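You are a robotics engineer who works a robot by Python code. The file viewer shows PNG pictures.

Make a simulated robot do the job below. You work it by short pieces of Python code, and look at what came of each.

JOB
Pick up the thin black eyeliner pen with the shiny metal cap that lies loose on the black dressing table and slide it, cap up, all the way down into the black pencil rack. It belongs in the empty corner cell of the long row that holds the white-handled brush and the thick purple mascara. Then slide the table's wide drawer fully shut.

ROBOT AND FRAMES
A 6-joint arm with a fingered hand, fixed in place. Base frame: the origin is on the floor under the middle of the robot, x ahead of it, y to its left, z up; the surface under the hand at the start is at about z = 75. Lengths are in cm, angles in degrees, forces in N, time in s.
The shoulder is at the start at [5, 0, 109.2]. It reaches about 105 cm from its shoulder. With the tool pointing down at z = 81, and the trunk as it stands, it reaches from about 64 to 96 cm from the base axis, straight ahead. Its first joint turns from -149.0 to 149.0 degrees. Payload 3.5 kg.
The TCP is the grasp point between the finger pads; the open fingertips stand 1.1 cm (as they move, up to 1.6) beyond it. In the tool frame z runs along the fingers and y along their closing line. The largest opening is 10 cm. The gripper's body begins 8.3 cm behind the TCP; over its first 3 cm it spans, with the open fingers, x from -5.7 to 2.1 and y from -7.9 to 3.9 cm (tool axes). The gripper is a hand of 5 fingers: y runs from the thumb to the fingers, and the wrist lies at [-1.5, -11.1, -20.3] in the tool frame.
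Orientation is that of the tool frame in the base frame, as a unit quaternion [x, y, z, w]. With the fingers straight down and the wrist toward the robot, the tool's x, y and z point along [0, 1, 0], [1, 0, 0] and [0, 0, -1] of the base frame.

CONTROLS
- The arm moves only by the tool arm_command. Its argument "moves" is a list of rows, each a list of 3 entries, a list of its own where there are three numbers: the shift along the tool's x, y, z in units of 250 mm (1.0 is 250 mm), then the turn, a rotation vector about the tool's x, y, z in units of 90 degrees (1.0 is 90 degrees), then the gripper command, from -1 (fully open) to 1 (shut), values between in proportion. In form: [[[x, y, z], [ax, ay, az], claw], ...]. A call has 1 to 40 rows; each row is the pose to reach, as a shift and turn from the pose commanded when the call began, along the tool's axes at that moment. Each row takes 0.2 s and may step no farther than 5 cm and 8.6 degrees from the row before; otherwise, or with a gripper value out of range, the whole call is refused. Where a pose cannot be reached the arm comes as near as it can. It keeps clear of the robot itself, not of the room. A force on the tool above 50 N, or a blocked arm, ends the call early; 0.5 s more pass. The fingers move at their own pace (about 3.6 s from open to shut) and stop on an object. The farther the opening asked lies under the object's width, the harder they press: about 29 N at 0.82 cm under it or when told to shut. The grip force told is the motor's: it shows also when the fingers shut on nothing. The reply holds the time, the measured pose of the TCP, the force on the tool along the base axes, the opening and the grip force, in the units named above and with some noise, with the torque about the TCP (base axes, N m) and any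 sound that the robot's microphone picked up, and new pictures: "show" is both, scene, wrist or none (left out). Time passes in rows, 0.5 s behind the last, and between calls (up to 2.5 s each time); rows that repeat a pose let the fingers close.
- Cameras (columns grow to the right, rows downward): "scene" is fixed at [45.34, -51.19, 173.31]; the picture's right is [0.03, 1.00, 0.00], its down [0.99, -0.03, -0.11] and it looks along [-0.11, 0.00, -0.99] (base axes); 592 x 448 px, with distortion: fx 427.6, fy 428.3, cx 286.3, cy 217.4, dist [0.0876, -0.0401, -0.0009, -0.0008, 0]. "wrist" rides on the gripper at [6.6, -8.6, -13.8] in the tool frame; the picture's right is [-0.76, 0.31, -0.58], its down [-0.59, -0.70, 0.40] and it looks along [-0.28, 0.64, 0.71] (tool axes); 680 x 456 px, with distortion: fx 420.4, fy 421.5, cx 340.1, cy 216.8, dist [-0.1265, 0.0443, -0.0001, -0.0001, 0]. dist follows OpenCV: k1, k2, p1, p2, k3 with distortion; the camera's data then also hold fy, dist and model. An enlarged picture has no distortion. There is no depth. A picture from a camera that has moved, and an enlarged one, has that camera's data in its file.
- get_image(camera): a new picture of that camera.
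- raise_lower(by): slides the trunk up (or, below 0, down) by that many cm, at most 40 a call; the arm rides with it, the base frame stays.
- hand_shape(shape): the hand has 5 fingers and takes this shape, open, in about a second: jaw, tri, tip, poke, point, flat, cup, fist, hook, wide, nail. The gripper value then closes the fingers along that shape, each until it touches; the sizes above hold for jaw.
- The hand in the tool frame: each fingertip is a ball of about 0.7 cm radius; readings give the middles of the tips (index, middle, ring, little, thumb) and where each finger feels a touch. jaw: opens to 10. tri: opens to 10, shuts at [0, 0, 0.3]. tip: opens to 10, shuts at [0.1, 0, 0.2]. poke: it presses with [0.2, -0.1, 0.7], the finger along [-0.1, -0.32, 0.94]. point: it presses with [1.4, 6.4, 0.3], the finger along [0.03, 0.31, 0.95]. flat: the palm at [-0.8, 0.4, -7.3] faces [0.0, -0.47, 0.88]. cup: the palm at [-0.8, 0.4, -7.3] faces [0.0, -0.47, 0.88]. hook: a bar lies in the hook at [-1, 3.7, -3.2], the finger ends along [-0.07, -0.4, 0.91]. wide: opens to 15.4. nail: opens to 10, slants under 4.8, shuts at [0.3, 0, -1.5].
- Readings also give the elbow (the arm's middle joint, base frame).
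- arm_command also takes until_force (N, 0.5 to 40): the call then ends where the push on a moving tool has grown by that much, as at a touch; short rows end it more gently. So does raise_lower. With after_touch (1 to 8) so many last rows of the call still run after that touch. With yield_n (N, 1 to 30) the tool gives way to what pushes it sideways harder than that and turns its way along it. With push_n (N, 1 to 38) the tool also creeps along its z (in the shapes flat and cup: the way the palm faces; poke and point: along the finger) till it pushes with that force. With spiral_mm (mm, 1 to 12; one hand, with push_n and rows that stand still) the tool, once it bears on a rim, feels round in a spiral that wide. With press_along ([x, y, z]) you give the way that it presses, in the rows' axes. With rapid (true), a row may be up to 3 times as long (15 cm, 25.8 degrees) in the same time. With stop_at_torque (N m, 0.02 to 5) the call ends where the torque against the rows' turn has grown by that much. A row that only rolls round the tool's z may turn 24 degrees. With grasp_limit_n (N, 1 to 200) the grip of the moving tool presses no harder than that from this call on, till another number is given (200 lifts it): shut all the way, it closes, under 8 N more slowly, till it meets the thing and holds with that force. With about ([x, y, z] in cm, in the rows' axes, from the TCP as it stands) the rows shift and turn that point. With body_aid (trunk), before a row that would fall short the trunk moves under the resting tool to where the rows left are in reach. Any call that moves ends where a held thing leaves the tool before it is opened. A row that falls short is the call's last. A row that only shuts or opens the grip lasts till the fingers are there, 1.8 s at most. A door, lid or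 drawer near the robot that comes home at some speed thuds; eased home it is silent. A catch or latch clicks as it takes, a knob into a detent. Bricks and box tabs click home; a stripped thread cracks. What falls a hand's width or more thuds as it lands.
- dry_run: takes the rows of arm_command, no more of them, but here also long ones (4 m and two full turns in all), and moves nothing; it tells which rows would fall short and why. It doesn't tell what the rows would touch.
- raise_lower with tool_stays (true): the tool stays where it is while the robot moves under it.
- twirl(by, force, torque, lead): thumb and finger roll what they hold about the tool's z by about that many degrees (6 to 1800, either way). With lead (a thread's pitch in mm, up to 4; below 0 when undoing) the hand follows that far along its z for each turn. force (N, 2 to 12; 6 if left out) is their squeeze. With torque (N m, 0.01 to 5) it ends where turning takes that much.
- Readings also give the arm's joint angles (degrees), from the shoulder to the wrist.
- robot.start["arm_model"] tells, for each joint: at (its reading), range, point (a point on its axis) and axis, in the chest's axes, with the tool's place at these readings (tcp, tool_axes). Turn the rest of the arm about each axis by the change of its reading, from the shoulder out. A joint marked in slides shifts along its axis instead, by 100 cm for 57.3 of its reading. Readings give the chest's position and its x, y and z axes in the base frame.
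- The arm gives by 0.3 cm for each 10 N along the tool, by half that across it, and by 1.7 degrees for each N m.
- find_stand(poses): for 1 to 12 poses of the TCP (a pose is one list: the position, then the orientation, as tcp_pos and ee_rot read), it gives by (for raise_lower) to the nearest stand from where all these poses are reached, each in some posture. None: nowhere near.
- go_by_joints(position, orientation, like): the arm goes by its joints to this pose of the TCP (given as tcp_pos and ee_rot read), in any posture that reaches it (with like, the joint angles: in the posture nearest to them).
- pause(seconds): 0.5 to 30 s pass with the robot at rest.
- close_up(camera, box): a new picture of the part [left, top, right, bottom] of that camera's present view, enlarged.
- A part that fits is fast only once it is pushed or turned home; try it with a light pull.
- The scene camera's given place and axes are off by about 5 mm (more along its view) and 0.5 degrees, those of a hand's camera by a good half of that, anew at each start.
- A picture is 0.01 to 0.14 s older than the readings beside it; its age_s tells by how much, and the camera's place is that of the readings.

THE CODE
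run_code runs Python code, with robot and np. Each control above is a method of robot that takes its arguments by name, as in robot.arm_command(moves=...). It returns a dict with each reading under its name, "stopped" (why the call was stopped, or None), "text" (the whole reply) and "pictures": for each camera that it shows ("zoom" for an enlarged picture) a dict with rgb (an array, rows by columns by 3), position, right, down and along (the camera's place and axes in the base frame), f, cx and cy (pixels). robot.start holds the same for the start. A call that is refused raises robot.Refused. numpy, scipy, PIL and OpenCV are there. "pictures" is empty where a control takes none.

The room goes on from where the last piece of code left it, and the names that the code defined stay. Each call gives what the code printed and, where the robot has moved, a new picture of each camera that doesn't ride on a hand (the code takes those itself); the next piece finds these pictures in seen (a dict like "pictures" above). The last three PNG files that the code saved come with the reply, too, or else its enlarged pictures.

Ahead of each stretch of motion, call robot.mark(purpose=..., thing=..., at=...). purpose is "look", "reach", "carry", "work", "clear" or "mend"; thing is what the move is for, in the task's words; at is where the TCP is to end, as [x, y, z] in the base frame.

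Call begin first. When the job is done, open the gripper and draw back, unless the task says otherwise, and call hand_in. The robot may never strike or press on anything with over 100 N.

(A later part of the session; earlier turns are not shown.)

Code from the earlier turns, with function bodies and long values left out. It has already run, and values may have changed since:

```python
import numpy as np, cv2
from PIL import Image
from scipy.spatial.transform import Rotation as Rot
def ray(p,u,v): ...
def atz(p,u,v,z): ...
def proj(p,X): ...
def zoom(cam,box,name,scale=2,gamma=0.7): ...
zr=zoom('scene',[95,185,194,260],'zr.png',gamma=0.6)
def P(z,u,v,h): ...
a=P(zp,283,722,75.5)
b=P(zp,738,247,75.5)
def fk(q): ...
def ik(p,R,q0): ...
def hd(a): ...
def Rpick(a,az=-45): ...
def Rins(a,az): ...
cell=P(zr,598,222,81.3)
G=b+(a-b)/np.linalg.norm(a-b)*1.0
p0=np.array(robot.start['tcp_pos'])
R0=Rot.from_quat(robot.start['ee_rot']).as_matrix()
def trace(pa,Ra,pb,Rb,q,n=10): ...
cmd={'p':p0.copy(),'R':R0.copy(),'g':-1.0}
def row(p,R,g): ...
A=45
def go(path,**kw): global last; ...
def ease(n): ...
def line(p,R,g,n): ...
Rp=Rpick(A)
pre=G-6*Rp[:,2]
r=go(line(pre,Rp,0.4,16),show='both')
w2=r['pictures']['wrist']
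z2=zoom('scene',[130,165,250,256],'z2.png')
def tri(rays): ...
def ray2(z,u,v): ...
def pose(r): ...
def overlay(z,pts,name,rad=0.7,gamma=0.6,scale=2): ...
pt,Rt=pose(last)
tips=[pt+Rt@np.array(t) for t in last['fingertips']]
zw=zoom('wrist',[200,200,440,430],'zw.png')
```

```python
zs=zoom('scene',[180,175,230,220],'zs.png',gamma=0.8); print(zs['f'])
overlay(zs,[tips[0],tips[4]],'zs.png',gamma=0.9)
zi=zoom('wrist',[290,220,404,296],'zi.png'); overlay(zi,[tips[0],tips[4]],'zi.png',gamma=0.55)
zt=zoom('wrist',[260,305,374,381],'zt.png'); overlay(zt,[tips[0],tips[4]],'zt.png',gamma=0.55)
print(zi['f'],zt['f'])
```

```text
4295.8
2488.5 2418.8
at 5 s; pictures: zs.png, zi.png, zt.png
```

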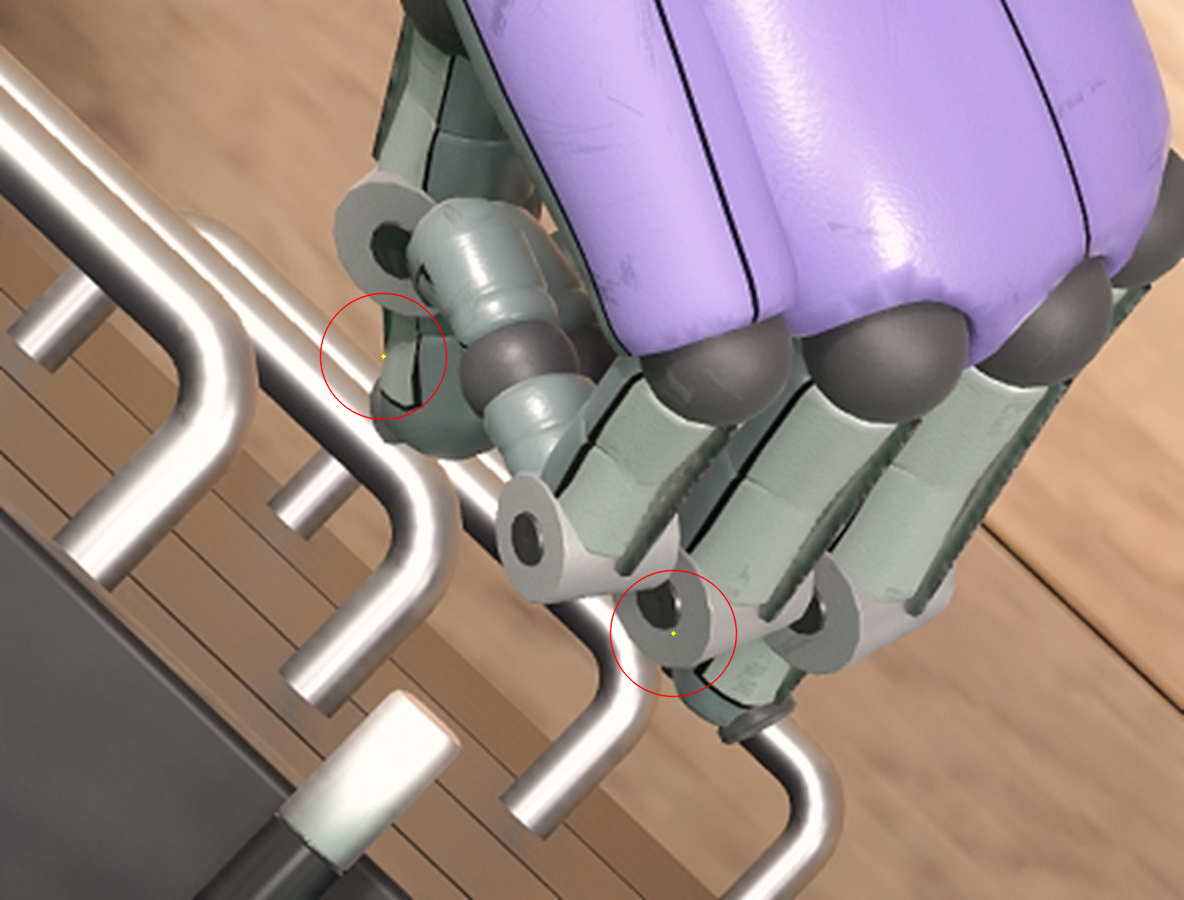

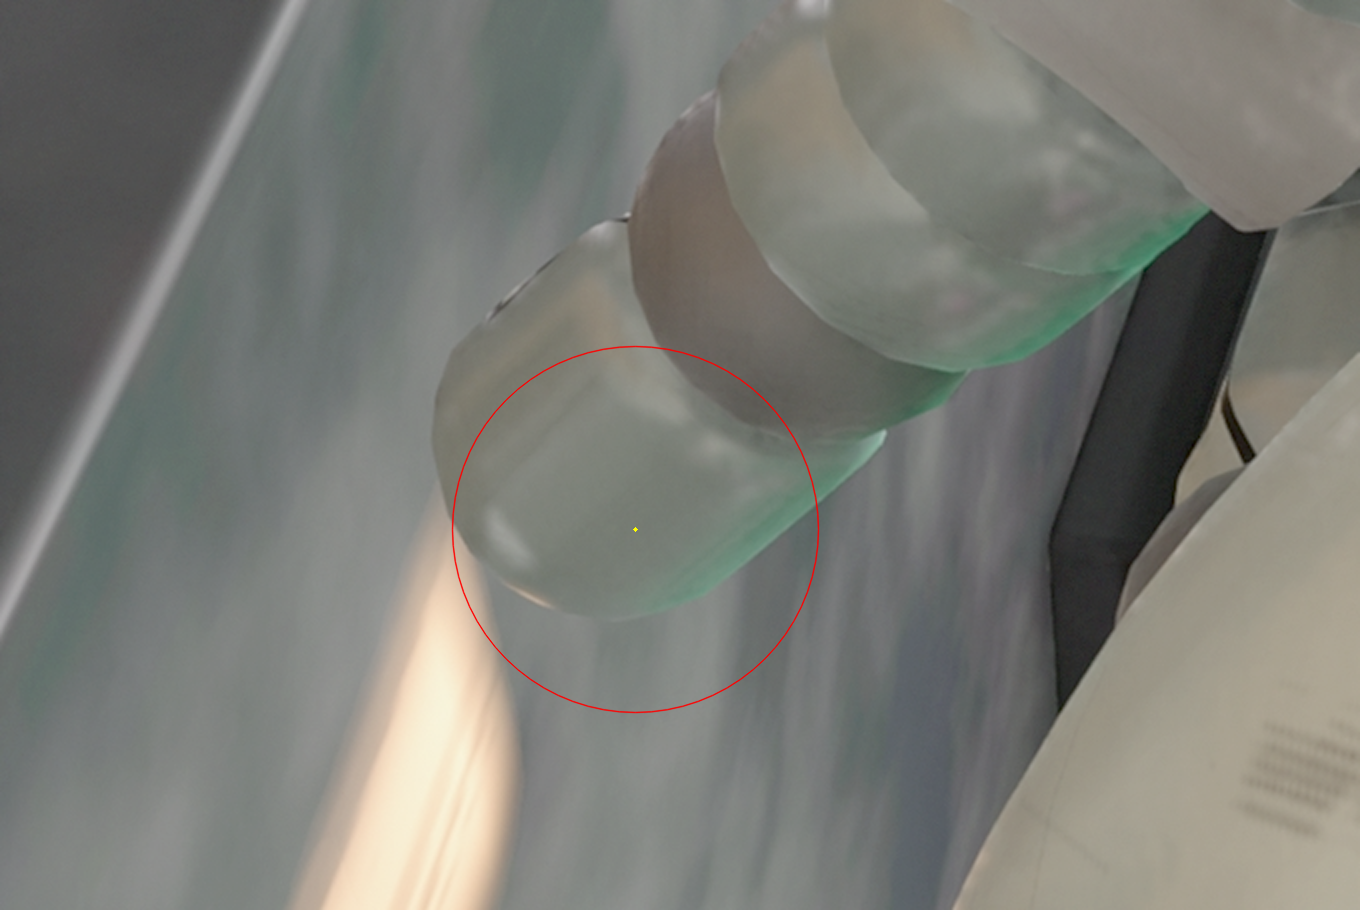

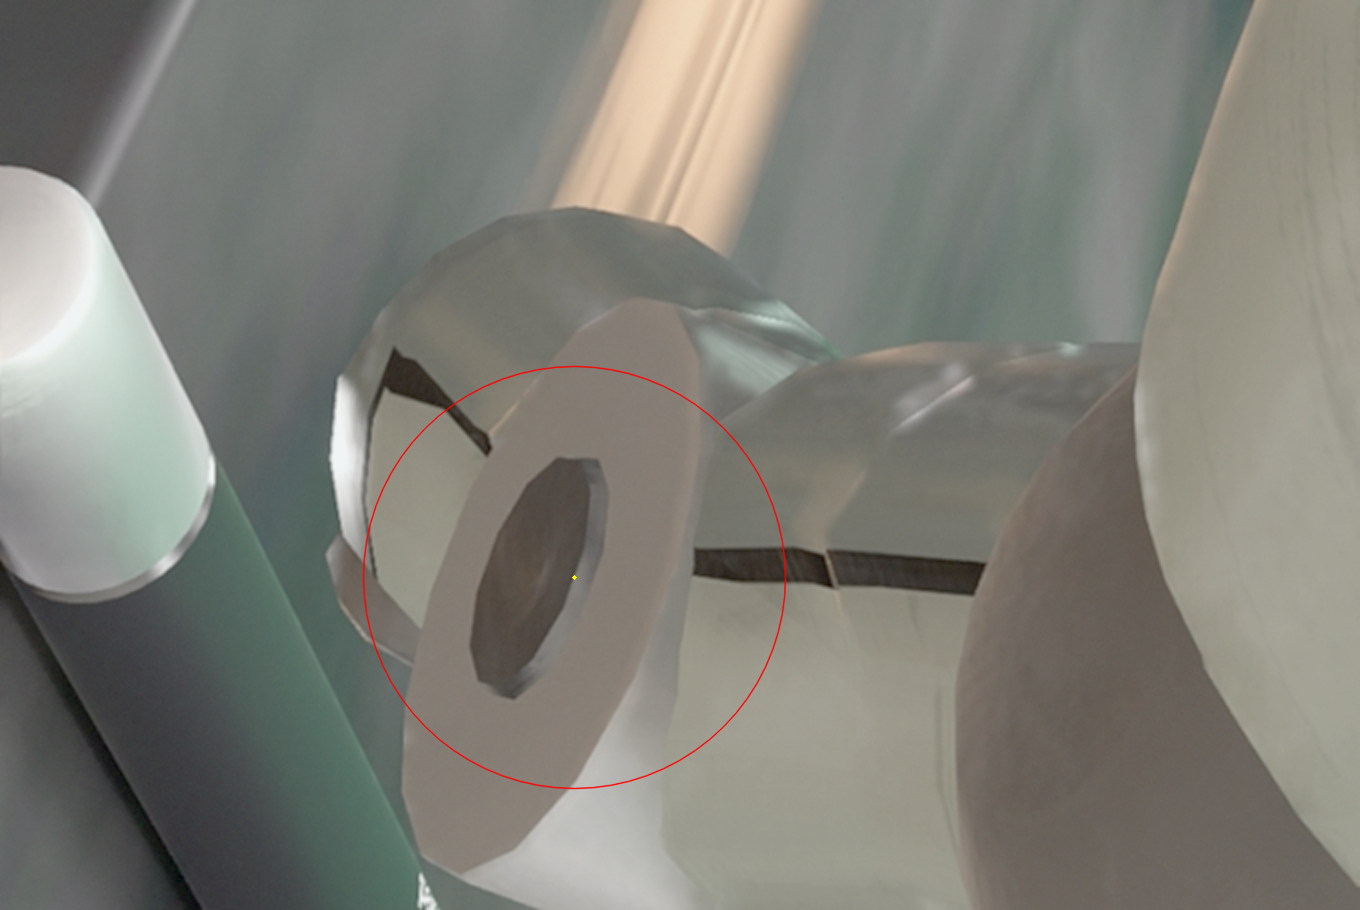

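```python
def off(rayv,X):
    o,d=rayv; return X-(o+d*((X-o)@d))
os_=[off(ray2(zs,440,392),tips[4]),off(ray2(zs,730,670),tips[0])]
ow_=[off(ray2(zt,570,455),tips[4]),off(ray2(zi,605,448),tips[0])]
print(os_,ow_)
OS=np.mean(os_,0); OW=np.mean(ow_,0); OWt=Rt.T@OW
def sh(r_,o): return (r_[0]+o,r_[1])
capT,res=tri([sh(ray2(zw,440,490),OW),sh(ray2(zs,430,717),OS)]); print(capT,res)
tailT,res=tri([sh(ray2(zw,622,834),OW),sh(ray2(z2,281,842),OS)]); print(tailT,res,np.linalg.norm(capT-tailT))
jointT,res=tri([sh(ray2(zw,482,567),OW),sh(ray2(zs,308,842),OS)]); print(jointT,res)
print(pt,cmd['p'])
print(fk(last['joint angles'])[0])
```

```text
[array([-0.4 , -0.59,  0.19]), array([-0.42, -0.59,  0.16])] [array([-0.1 , -0.36,  0.1 ]), array([ 0.01, -0.29,  0.15])]
[ 32.34 -71.89  75.57] [array([-0., -0.,  0.]), array([ 0.,  0., -0.])]
[ 41.05 -80.59  75.49] [array([ 0.02,  0.03, -0.01]), array([-0.02, -0.03,  0.01])] 12.31345346900145
[ 33.73 -73.3   75.61] [array([-0.  , -0.01,  0.  ]), array([ 0.  ,  0.01, -0.  ])]
[ 30.72 -69.05  79.67] [ 30.41 -68.94  79.74]
[ 30.66 -69.02  79.8 ]
at 5 s; pictures: none, as the robot has not moved
```

```python
dpen=(tailT-capT); dpen[2]=0; dpen/=np.linalg.norm(dpen)
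Gp=capT+0.95*dpen; Gp[2]=75.53
PIN=np.array([0.03,-0.1,0.33])
Tg=Gp-Rp@PIN; print(Tg)
robot.mark(purpose='reach',thing='thin black eyeliner pen',at=list(map(float,Tg)))
r=go(line(Tg+[-0.1,0.07,0.03],Rp,0.5,8),until_force=5,show='wrist')
pt,Rt=pose(last); tips=[pt+Rt@np.array(t) for t in last['fingertips']]
print('err tool',Rp.T@(pt-Tg))
zw3=zoom('wrist',[240,220,440,380],'zw3.png',gamma=0.6)
zs3=zoom('scene',[165,190,225,240],'zs3.png',gamma=0.8)
```

```text
[ 32.93 -72.34  75.78]
time_s: 8.1
tcp_pos: [32.88, -72.31, 75.92]
ee_rot: [0.354, 0.854, -0.144, 0.354]
force: [0.2, 1.1, -0.4]
ft_torque: [0.0, 0.01, 0.03]
width: 2.39
gripper_force: 0.1
shape: tip
fingertips: [[0.06, 2.03, 0.44], [-0.92, -1.22, -3.2], [-2.39, -1.7, -4.11], [-3.32, -1.55, -4.92], [0.14, -2.04, 0.24]]
joint angles: [81.5, 76.0, 0.0, 14.8, 57.4, -76.9, -156.8]
elbow: [13.97, -60.96, 93.69]
joints allow a turn about the tool's z of: [130.0, -30.0]
trunk travel left (down, up): [-58.7, 12.3]
chest position: [0.03, -0.13, 109.2]
chest axes: [[1.0, 0.0, 0.0003], [0.0, 1.0, 0.001], [-0.0003, -0.001, 1.0]]
stopped None aim [ 32.83 -72.27  75.81] rot err [ 0.25 -0.13  0.08]
err tool [-0.06 -0.01 -0.14]
at 8 s; pictures: scene, zw3.png, zs3.png
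```

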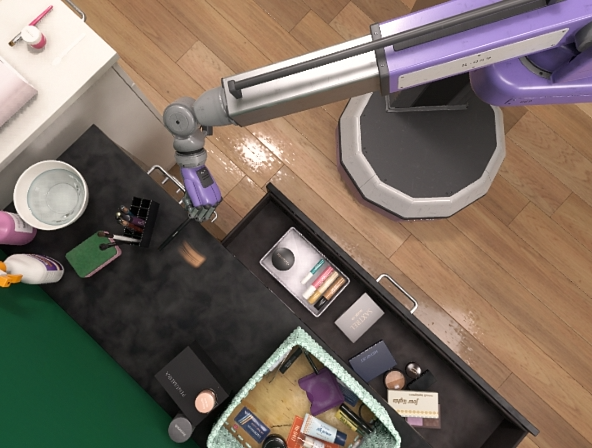

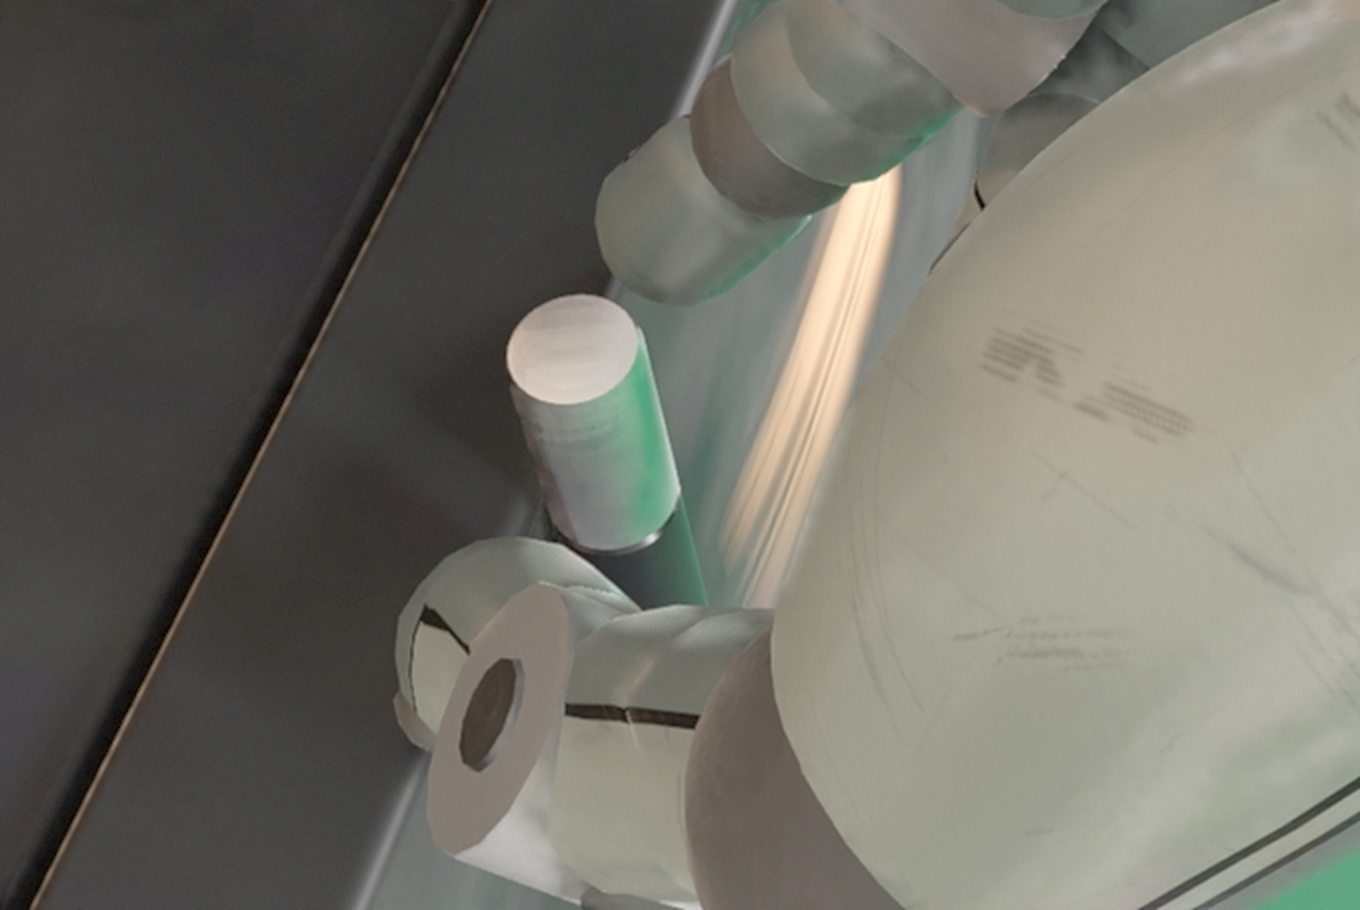

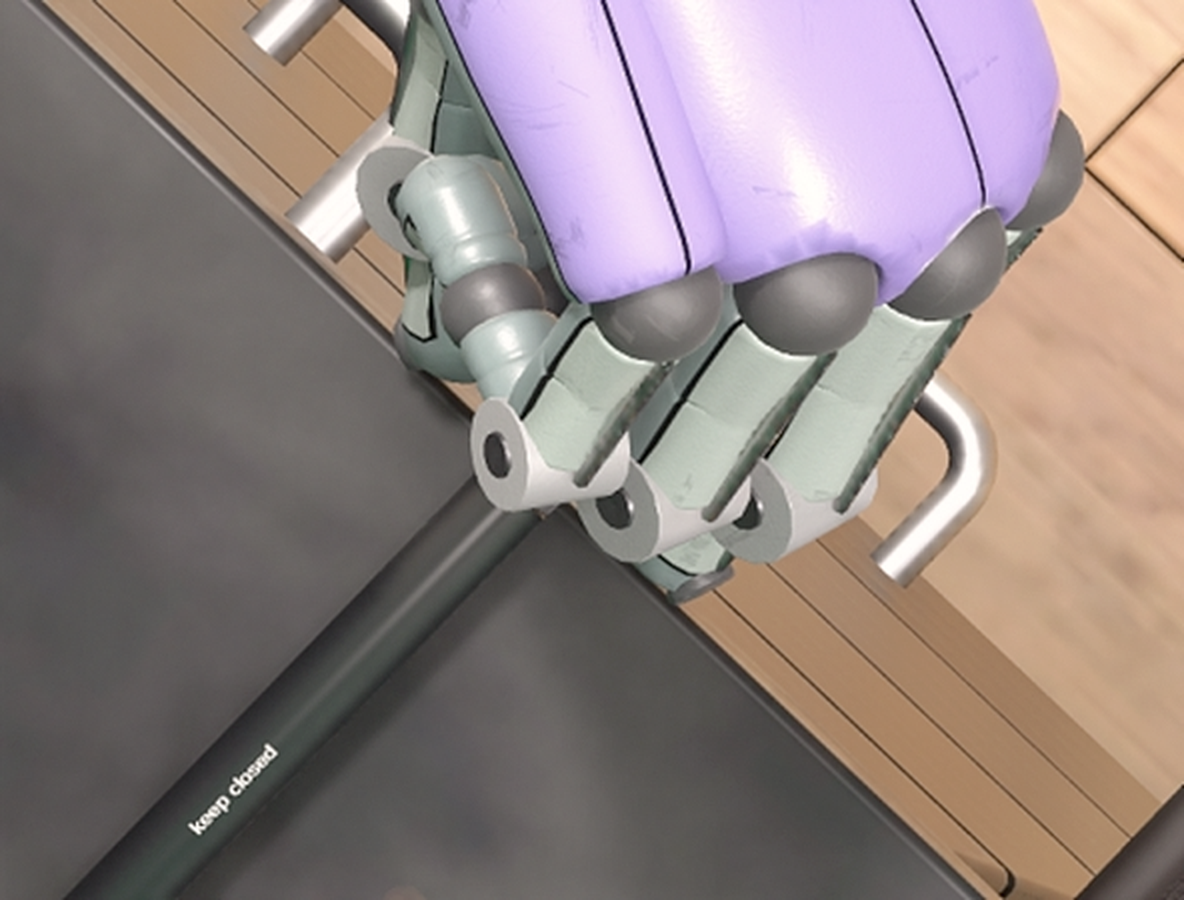

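```python
r=go([(cmd['p'],cmd['R'],1.0)],grasp_limit_n=12,show='wrist')
zw4=zoom('wrist',[240,220,440,380],'zw4.png',gamma=0.6)
zs4=zoom('scene',[135,180,234,255],'zs4.png',gamma=0.8)
```

```text
time_s: 11.1
tcp_pos: [32.88, -72.29, 75.94]
ee_rot: [0.354, 0.854, -0.144, 0.354]
force: [-0.3, -0.5, 0.2]
mean force: [0.05, 0.09, 0.27]
ft_torque: [0.0, 0.03, 0.01]
width: 1.24
gripper_force: 12.0
shape: tip
fingertips: [[0.14, 1.39, 0.26], [-0.9, -1.25, -3.53], [-2.36, -1.91, -4.75], [-3.23, -1.65, -5.8], [0.08, -0.61, 0.36]]
touch: [[0.22, 0.86, 0.39], -, -, -, [0.1, -0.09, 0.25]]
joint angles: [81.5, 76.0, 0.0, 14.8, 57.4, -76.9, -156.8]
elbow: [13.97, -60.96, 93.69]
joints allow a turn about the tool's z of: [130.0, -30.0]
trunk travel left (down, up): [-58.7, 12.3]
chest position: [0.03, -0.13, 109.21]
chest axes: [[1.0, 0.0, 0.0003], [0.0, 1.0, 0.001], [-0.0003, -0.001, 1.0]]
stopped None aim [ 32.83 -72.27  75.81] rot err [ 0.25 -0.13  0.08]
at 11 s; pictures: scene, zw4.png, zs4.png
```

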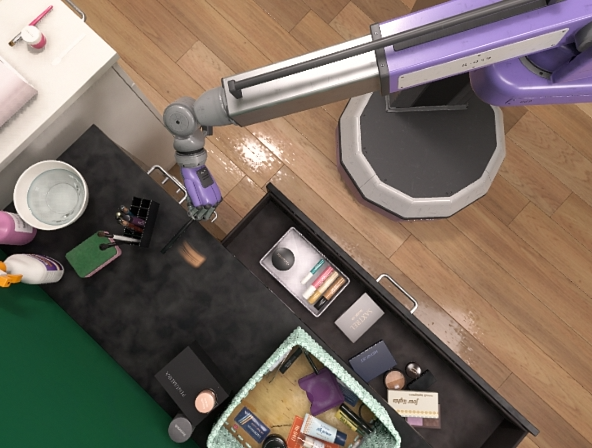

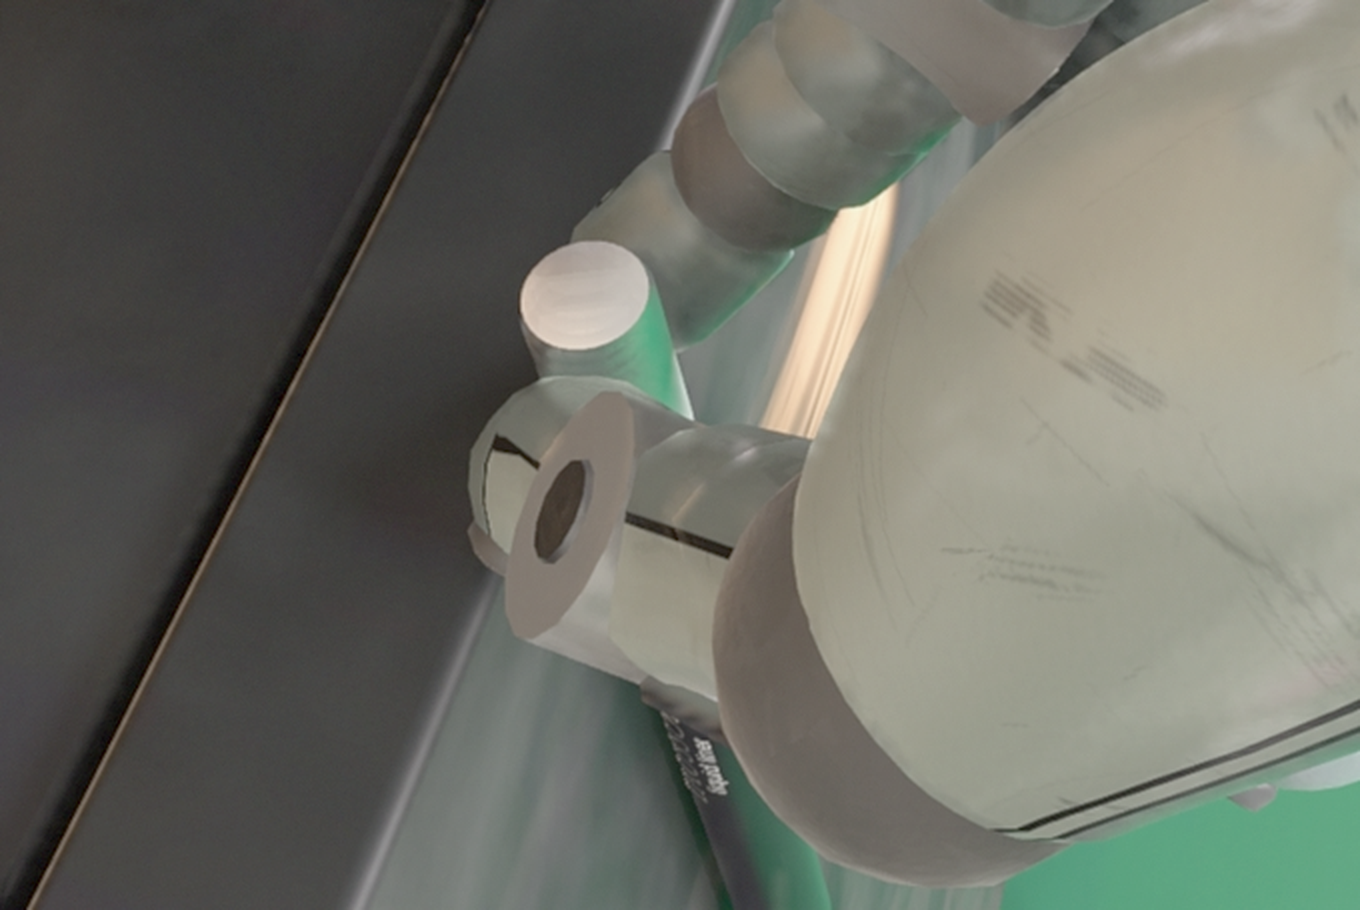

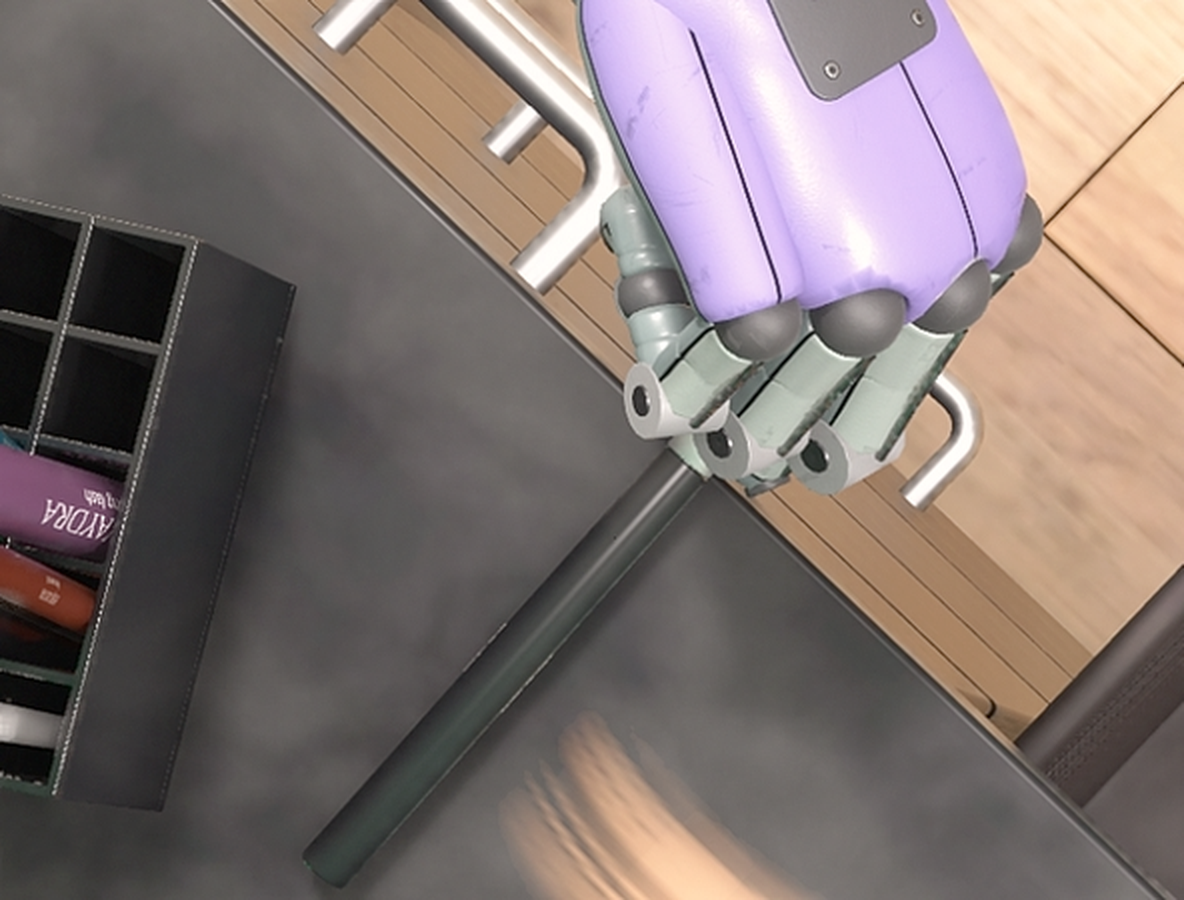

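```python
t4=P(zs4,323,872,75.35)+OS; j4=P(zs4,690,460,75.35)+OS
pt,Rt=pose(last); print(t4,j4,Rt.T@(t4-pt),Rt.T@(j4-pt))
cellT=P(zr,598,222,81.15)+OS; print('cell',cellT)
robot.mark(purpose='carry',thing='thin black eyeliner pen',at=list(map(float,cellT+[0,0,5.5])))
r=go(line(cmd['p']+[0,0,8],Rp,1.0,7),show='wrist')
zw5=zoom('wrist',[240,220,440,380],'zw5.png',gamma=0.6)
zs5=zoom('scene',[125,180,224,255],'zs5.png',gamma=0.8)
w5=r['pictures']['wrist']; Image.fromarray(w5['rgb']).resize((1360,912),Image.LANCZOS).save('w5.png')
```

```text
[ 41.65 -79.83  75.52] [ 34.03 -72.79  75.52] [-7.87  0.85  8.44] [-0.53  0.45  1.12]
cell [ 31.12 -81.68  81.32]
time_s: 12.9
tcp_pos: [32.84, -72.24, 83.93]
ee_rot: [0.354, 0.854, -0.144, 0.354]
force: [-0.2, -0.1, 0.2]
ft_torque: [-0.02, 0.01, 0.01]
width: 1.24
gripper_force: 12.5
shape: tip
fingertips: [[0.14, 1.39, 0.26], [-0.82, -1.54, -4.86], [-2.33, -2.0, -5.52], [-3.18, -1.64, -6.29], [0.08, -0.61, 0.36]]
touch: [[0.14, 0.95, 0.27], -, -, -, [0.18, -0.06, 0.36]]
joint angles: [81.5, 82.2, 0.0, 13.8, 56.3, -80.2, -151.4]
elbow: [14.17, -60.63, 100.73]
joints allow a turn about the tool's z of: [130.0, -30.0]
trunk travel left (down, up): [-58.7, 12.3]
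chest position: [0.03, -0.13, 109.2]
chest axes: [[1.0, 0.0, 0.0003], [0.0, 1.0, 0.001], [-0.0003, -0.001, 1.0]]
stopped None aim [ 32.83 -72.27  83.81] rot err [ 0.25 -0.13  0.08]
at 13 s; pictures: scene, zw5.png, zs5.png, w5.png
```

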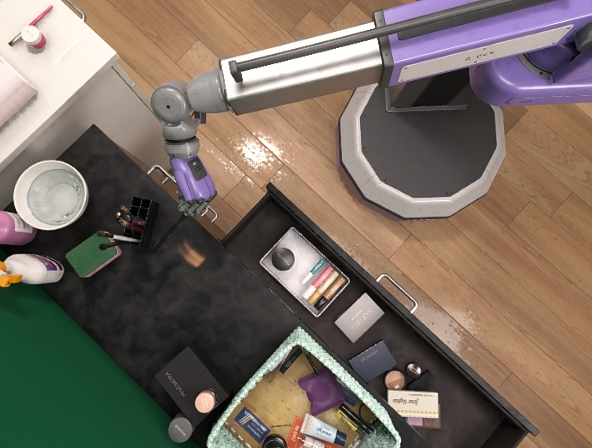

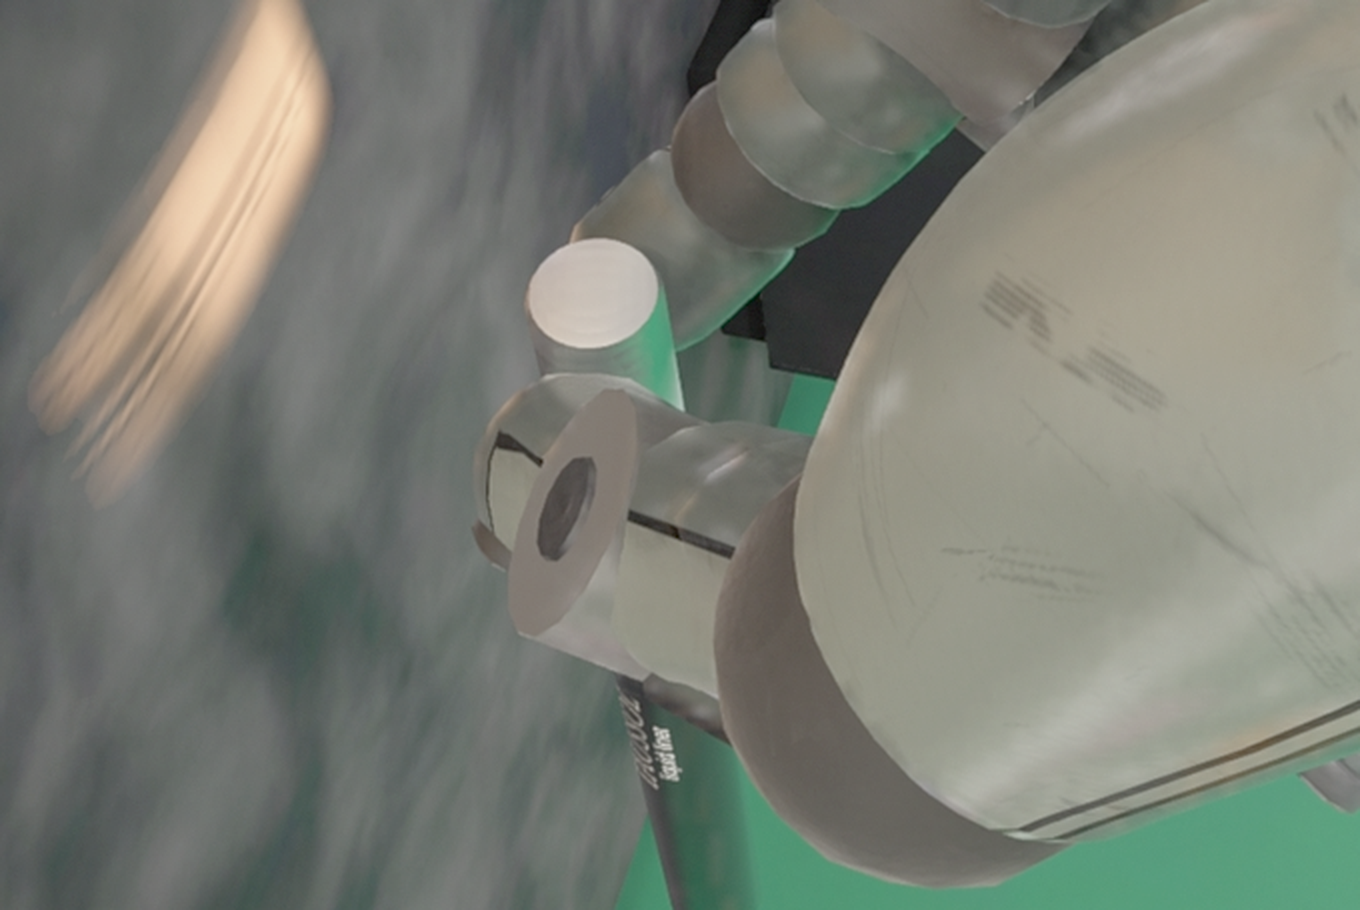

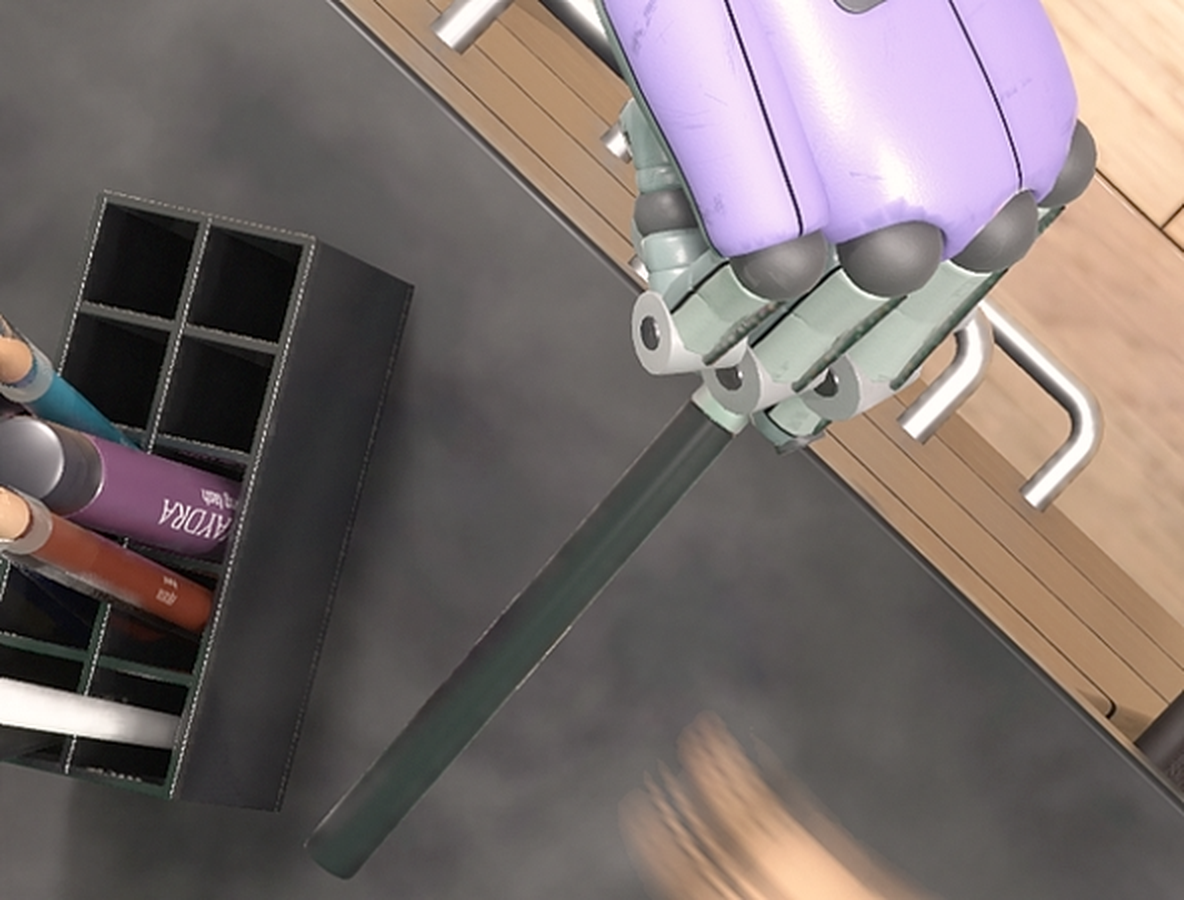

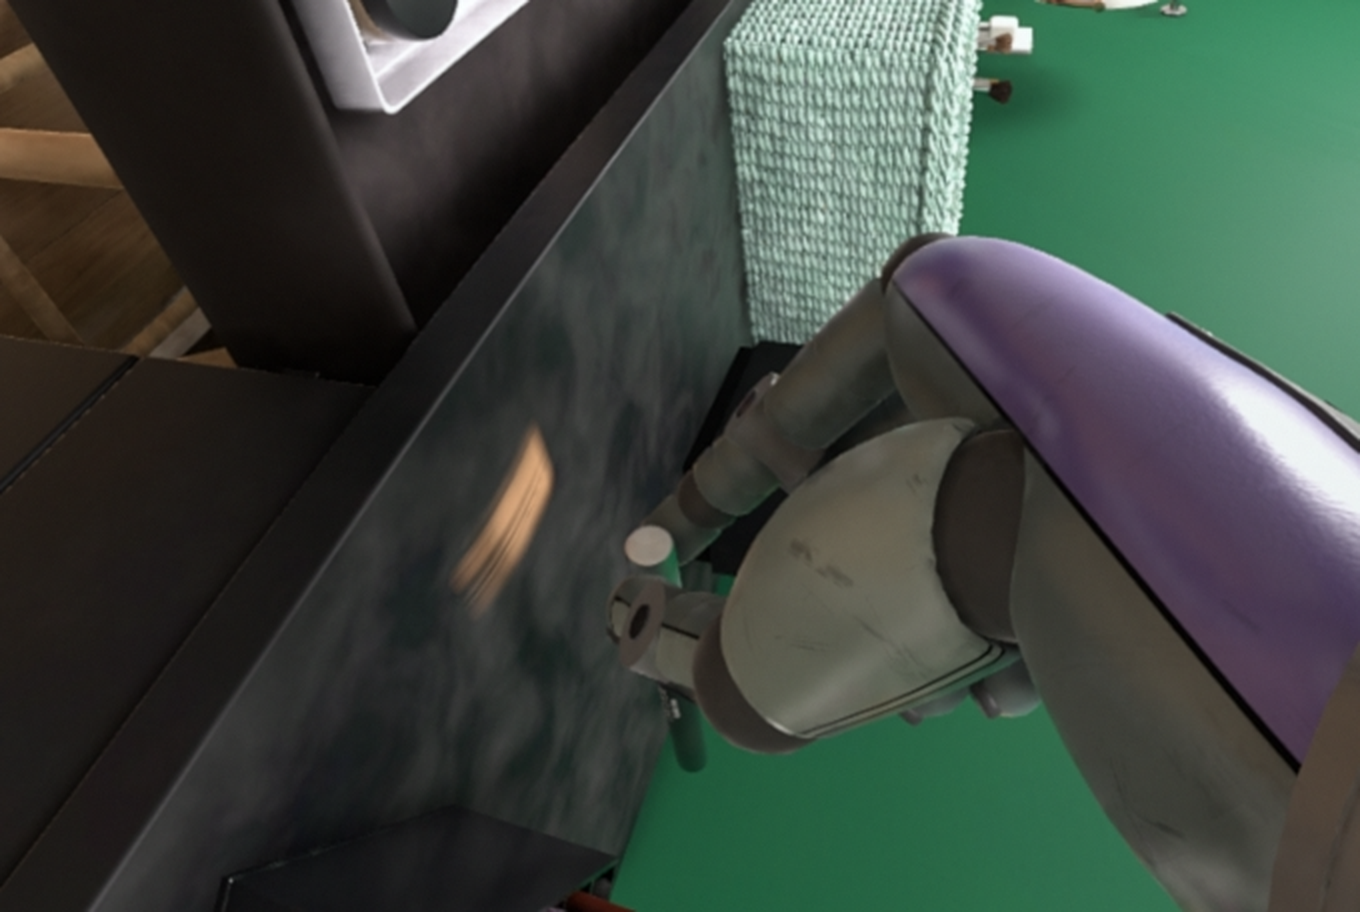

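```python
pt,Rt=pose(last)
zw5b=zoom('wrist',[280,250,420,400],'zw5b.png',gamma=0.6)
zw5c=zoom('wrist',[90,340,330,456],'zw5c.png',gamma=0.5)
OW5=Rt@OWt
t5,res=tri([sh(ray2(w5,692,760),OW5),sh(ray2(zs5,326,864),OS)]); print(t5,res,Rt.T@(t5-pt))
c5,res=tri([sh(ray2(w5,224,878),OW5),sh(ray2(zs5,315,235),OS)]); print('rack top corner',c5,res)
c6,res=tri([sh(ray2(w5,616,858),OW5),sh(ray2(zs5,172,797),OS)]); print('rack top far corner',c6,res)
c7,res=tri([sh(ray2(w5,460,804),OW5),sh(ray2(zs5,279,811),OS)]); print('rack bottom far corner',c7,res)
zc=zoom('scene',[125,190,160,216],'zc.png',gamma=0.6)
```

```text
[ 41.66 -79.78  82.85] [array([-0.01, -0.03,  0.01]), array([ 0.01,  0.03, -0.01])] [-7.43  0.88  8.93]
rack top corner [ 29.85 -81.22  75.66] [array([ 0.4 ,  0.84, -0.32]), array([-0.4 , -0.84,  0.32])]
rack top far corner [ 40.32 -83.02  81.16] [array([-0.01, -0.01,  0.  ]), array([ 0.01,  0.01, -0.  ])]
rack bottom far corner [ 40.38 -82.92  75.39] [array([ 0.01,  0.02, -0.01]), array([-0.01, -0.02,  0.01])]
at 13 s; pictures: zw5b.png, zw5c.png, zc.png
```

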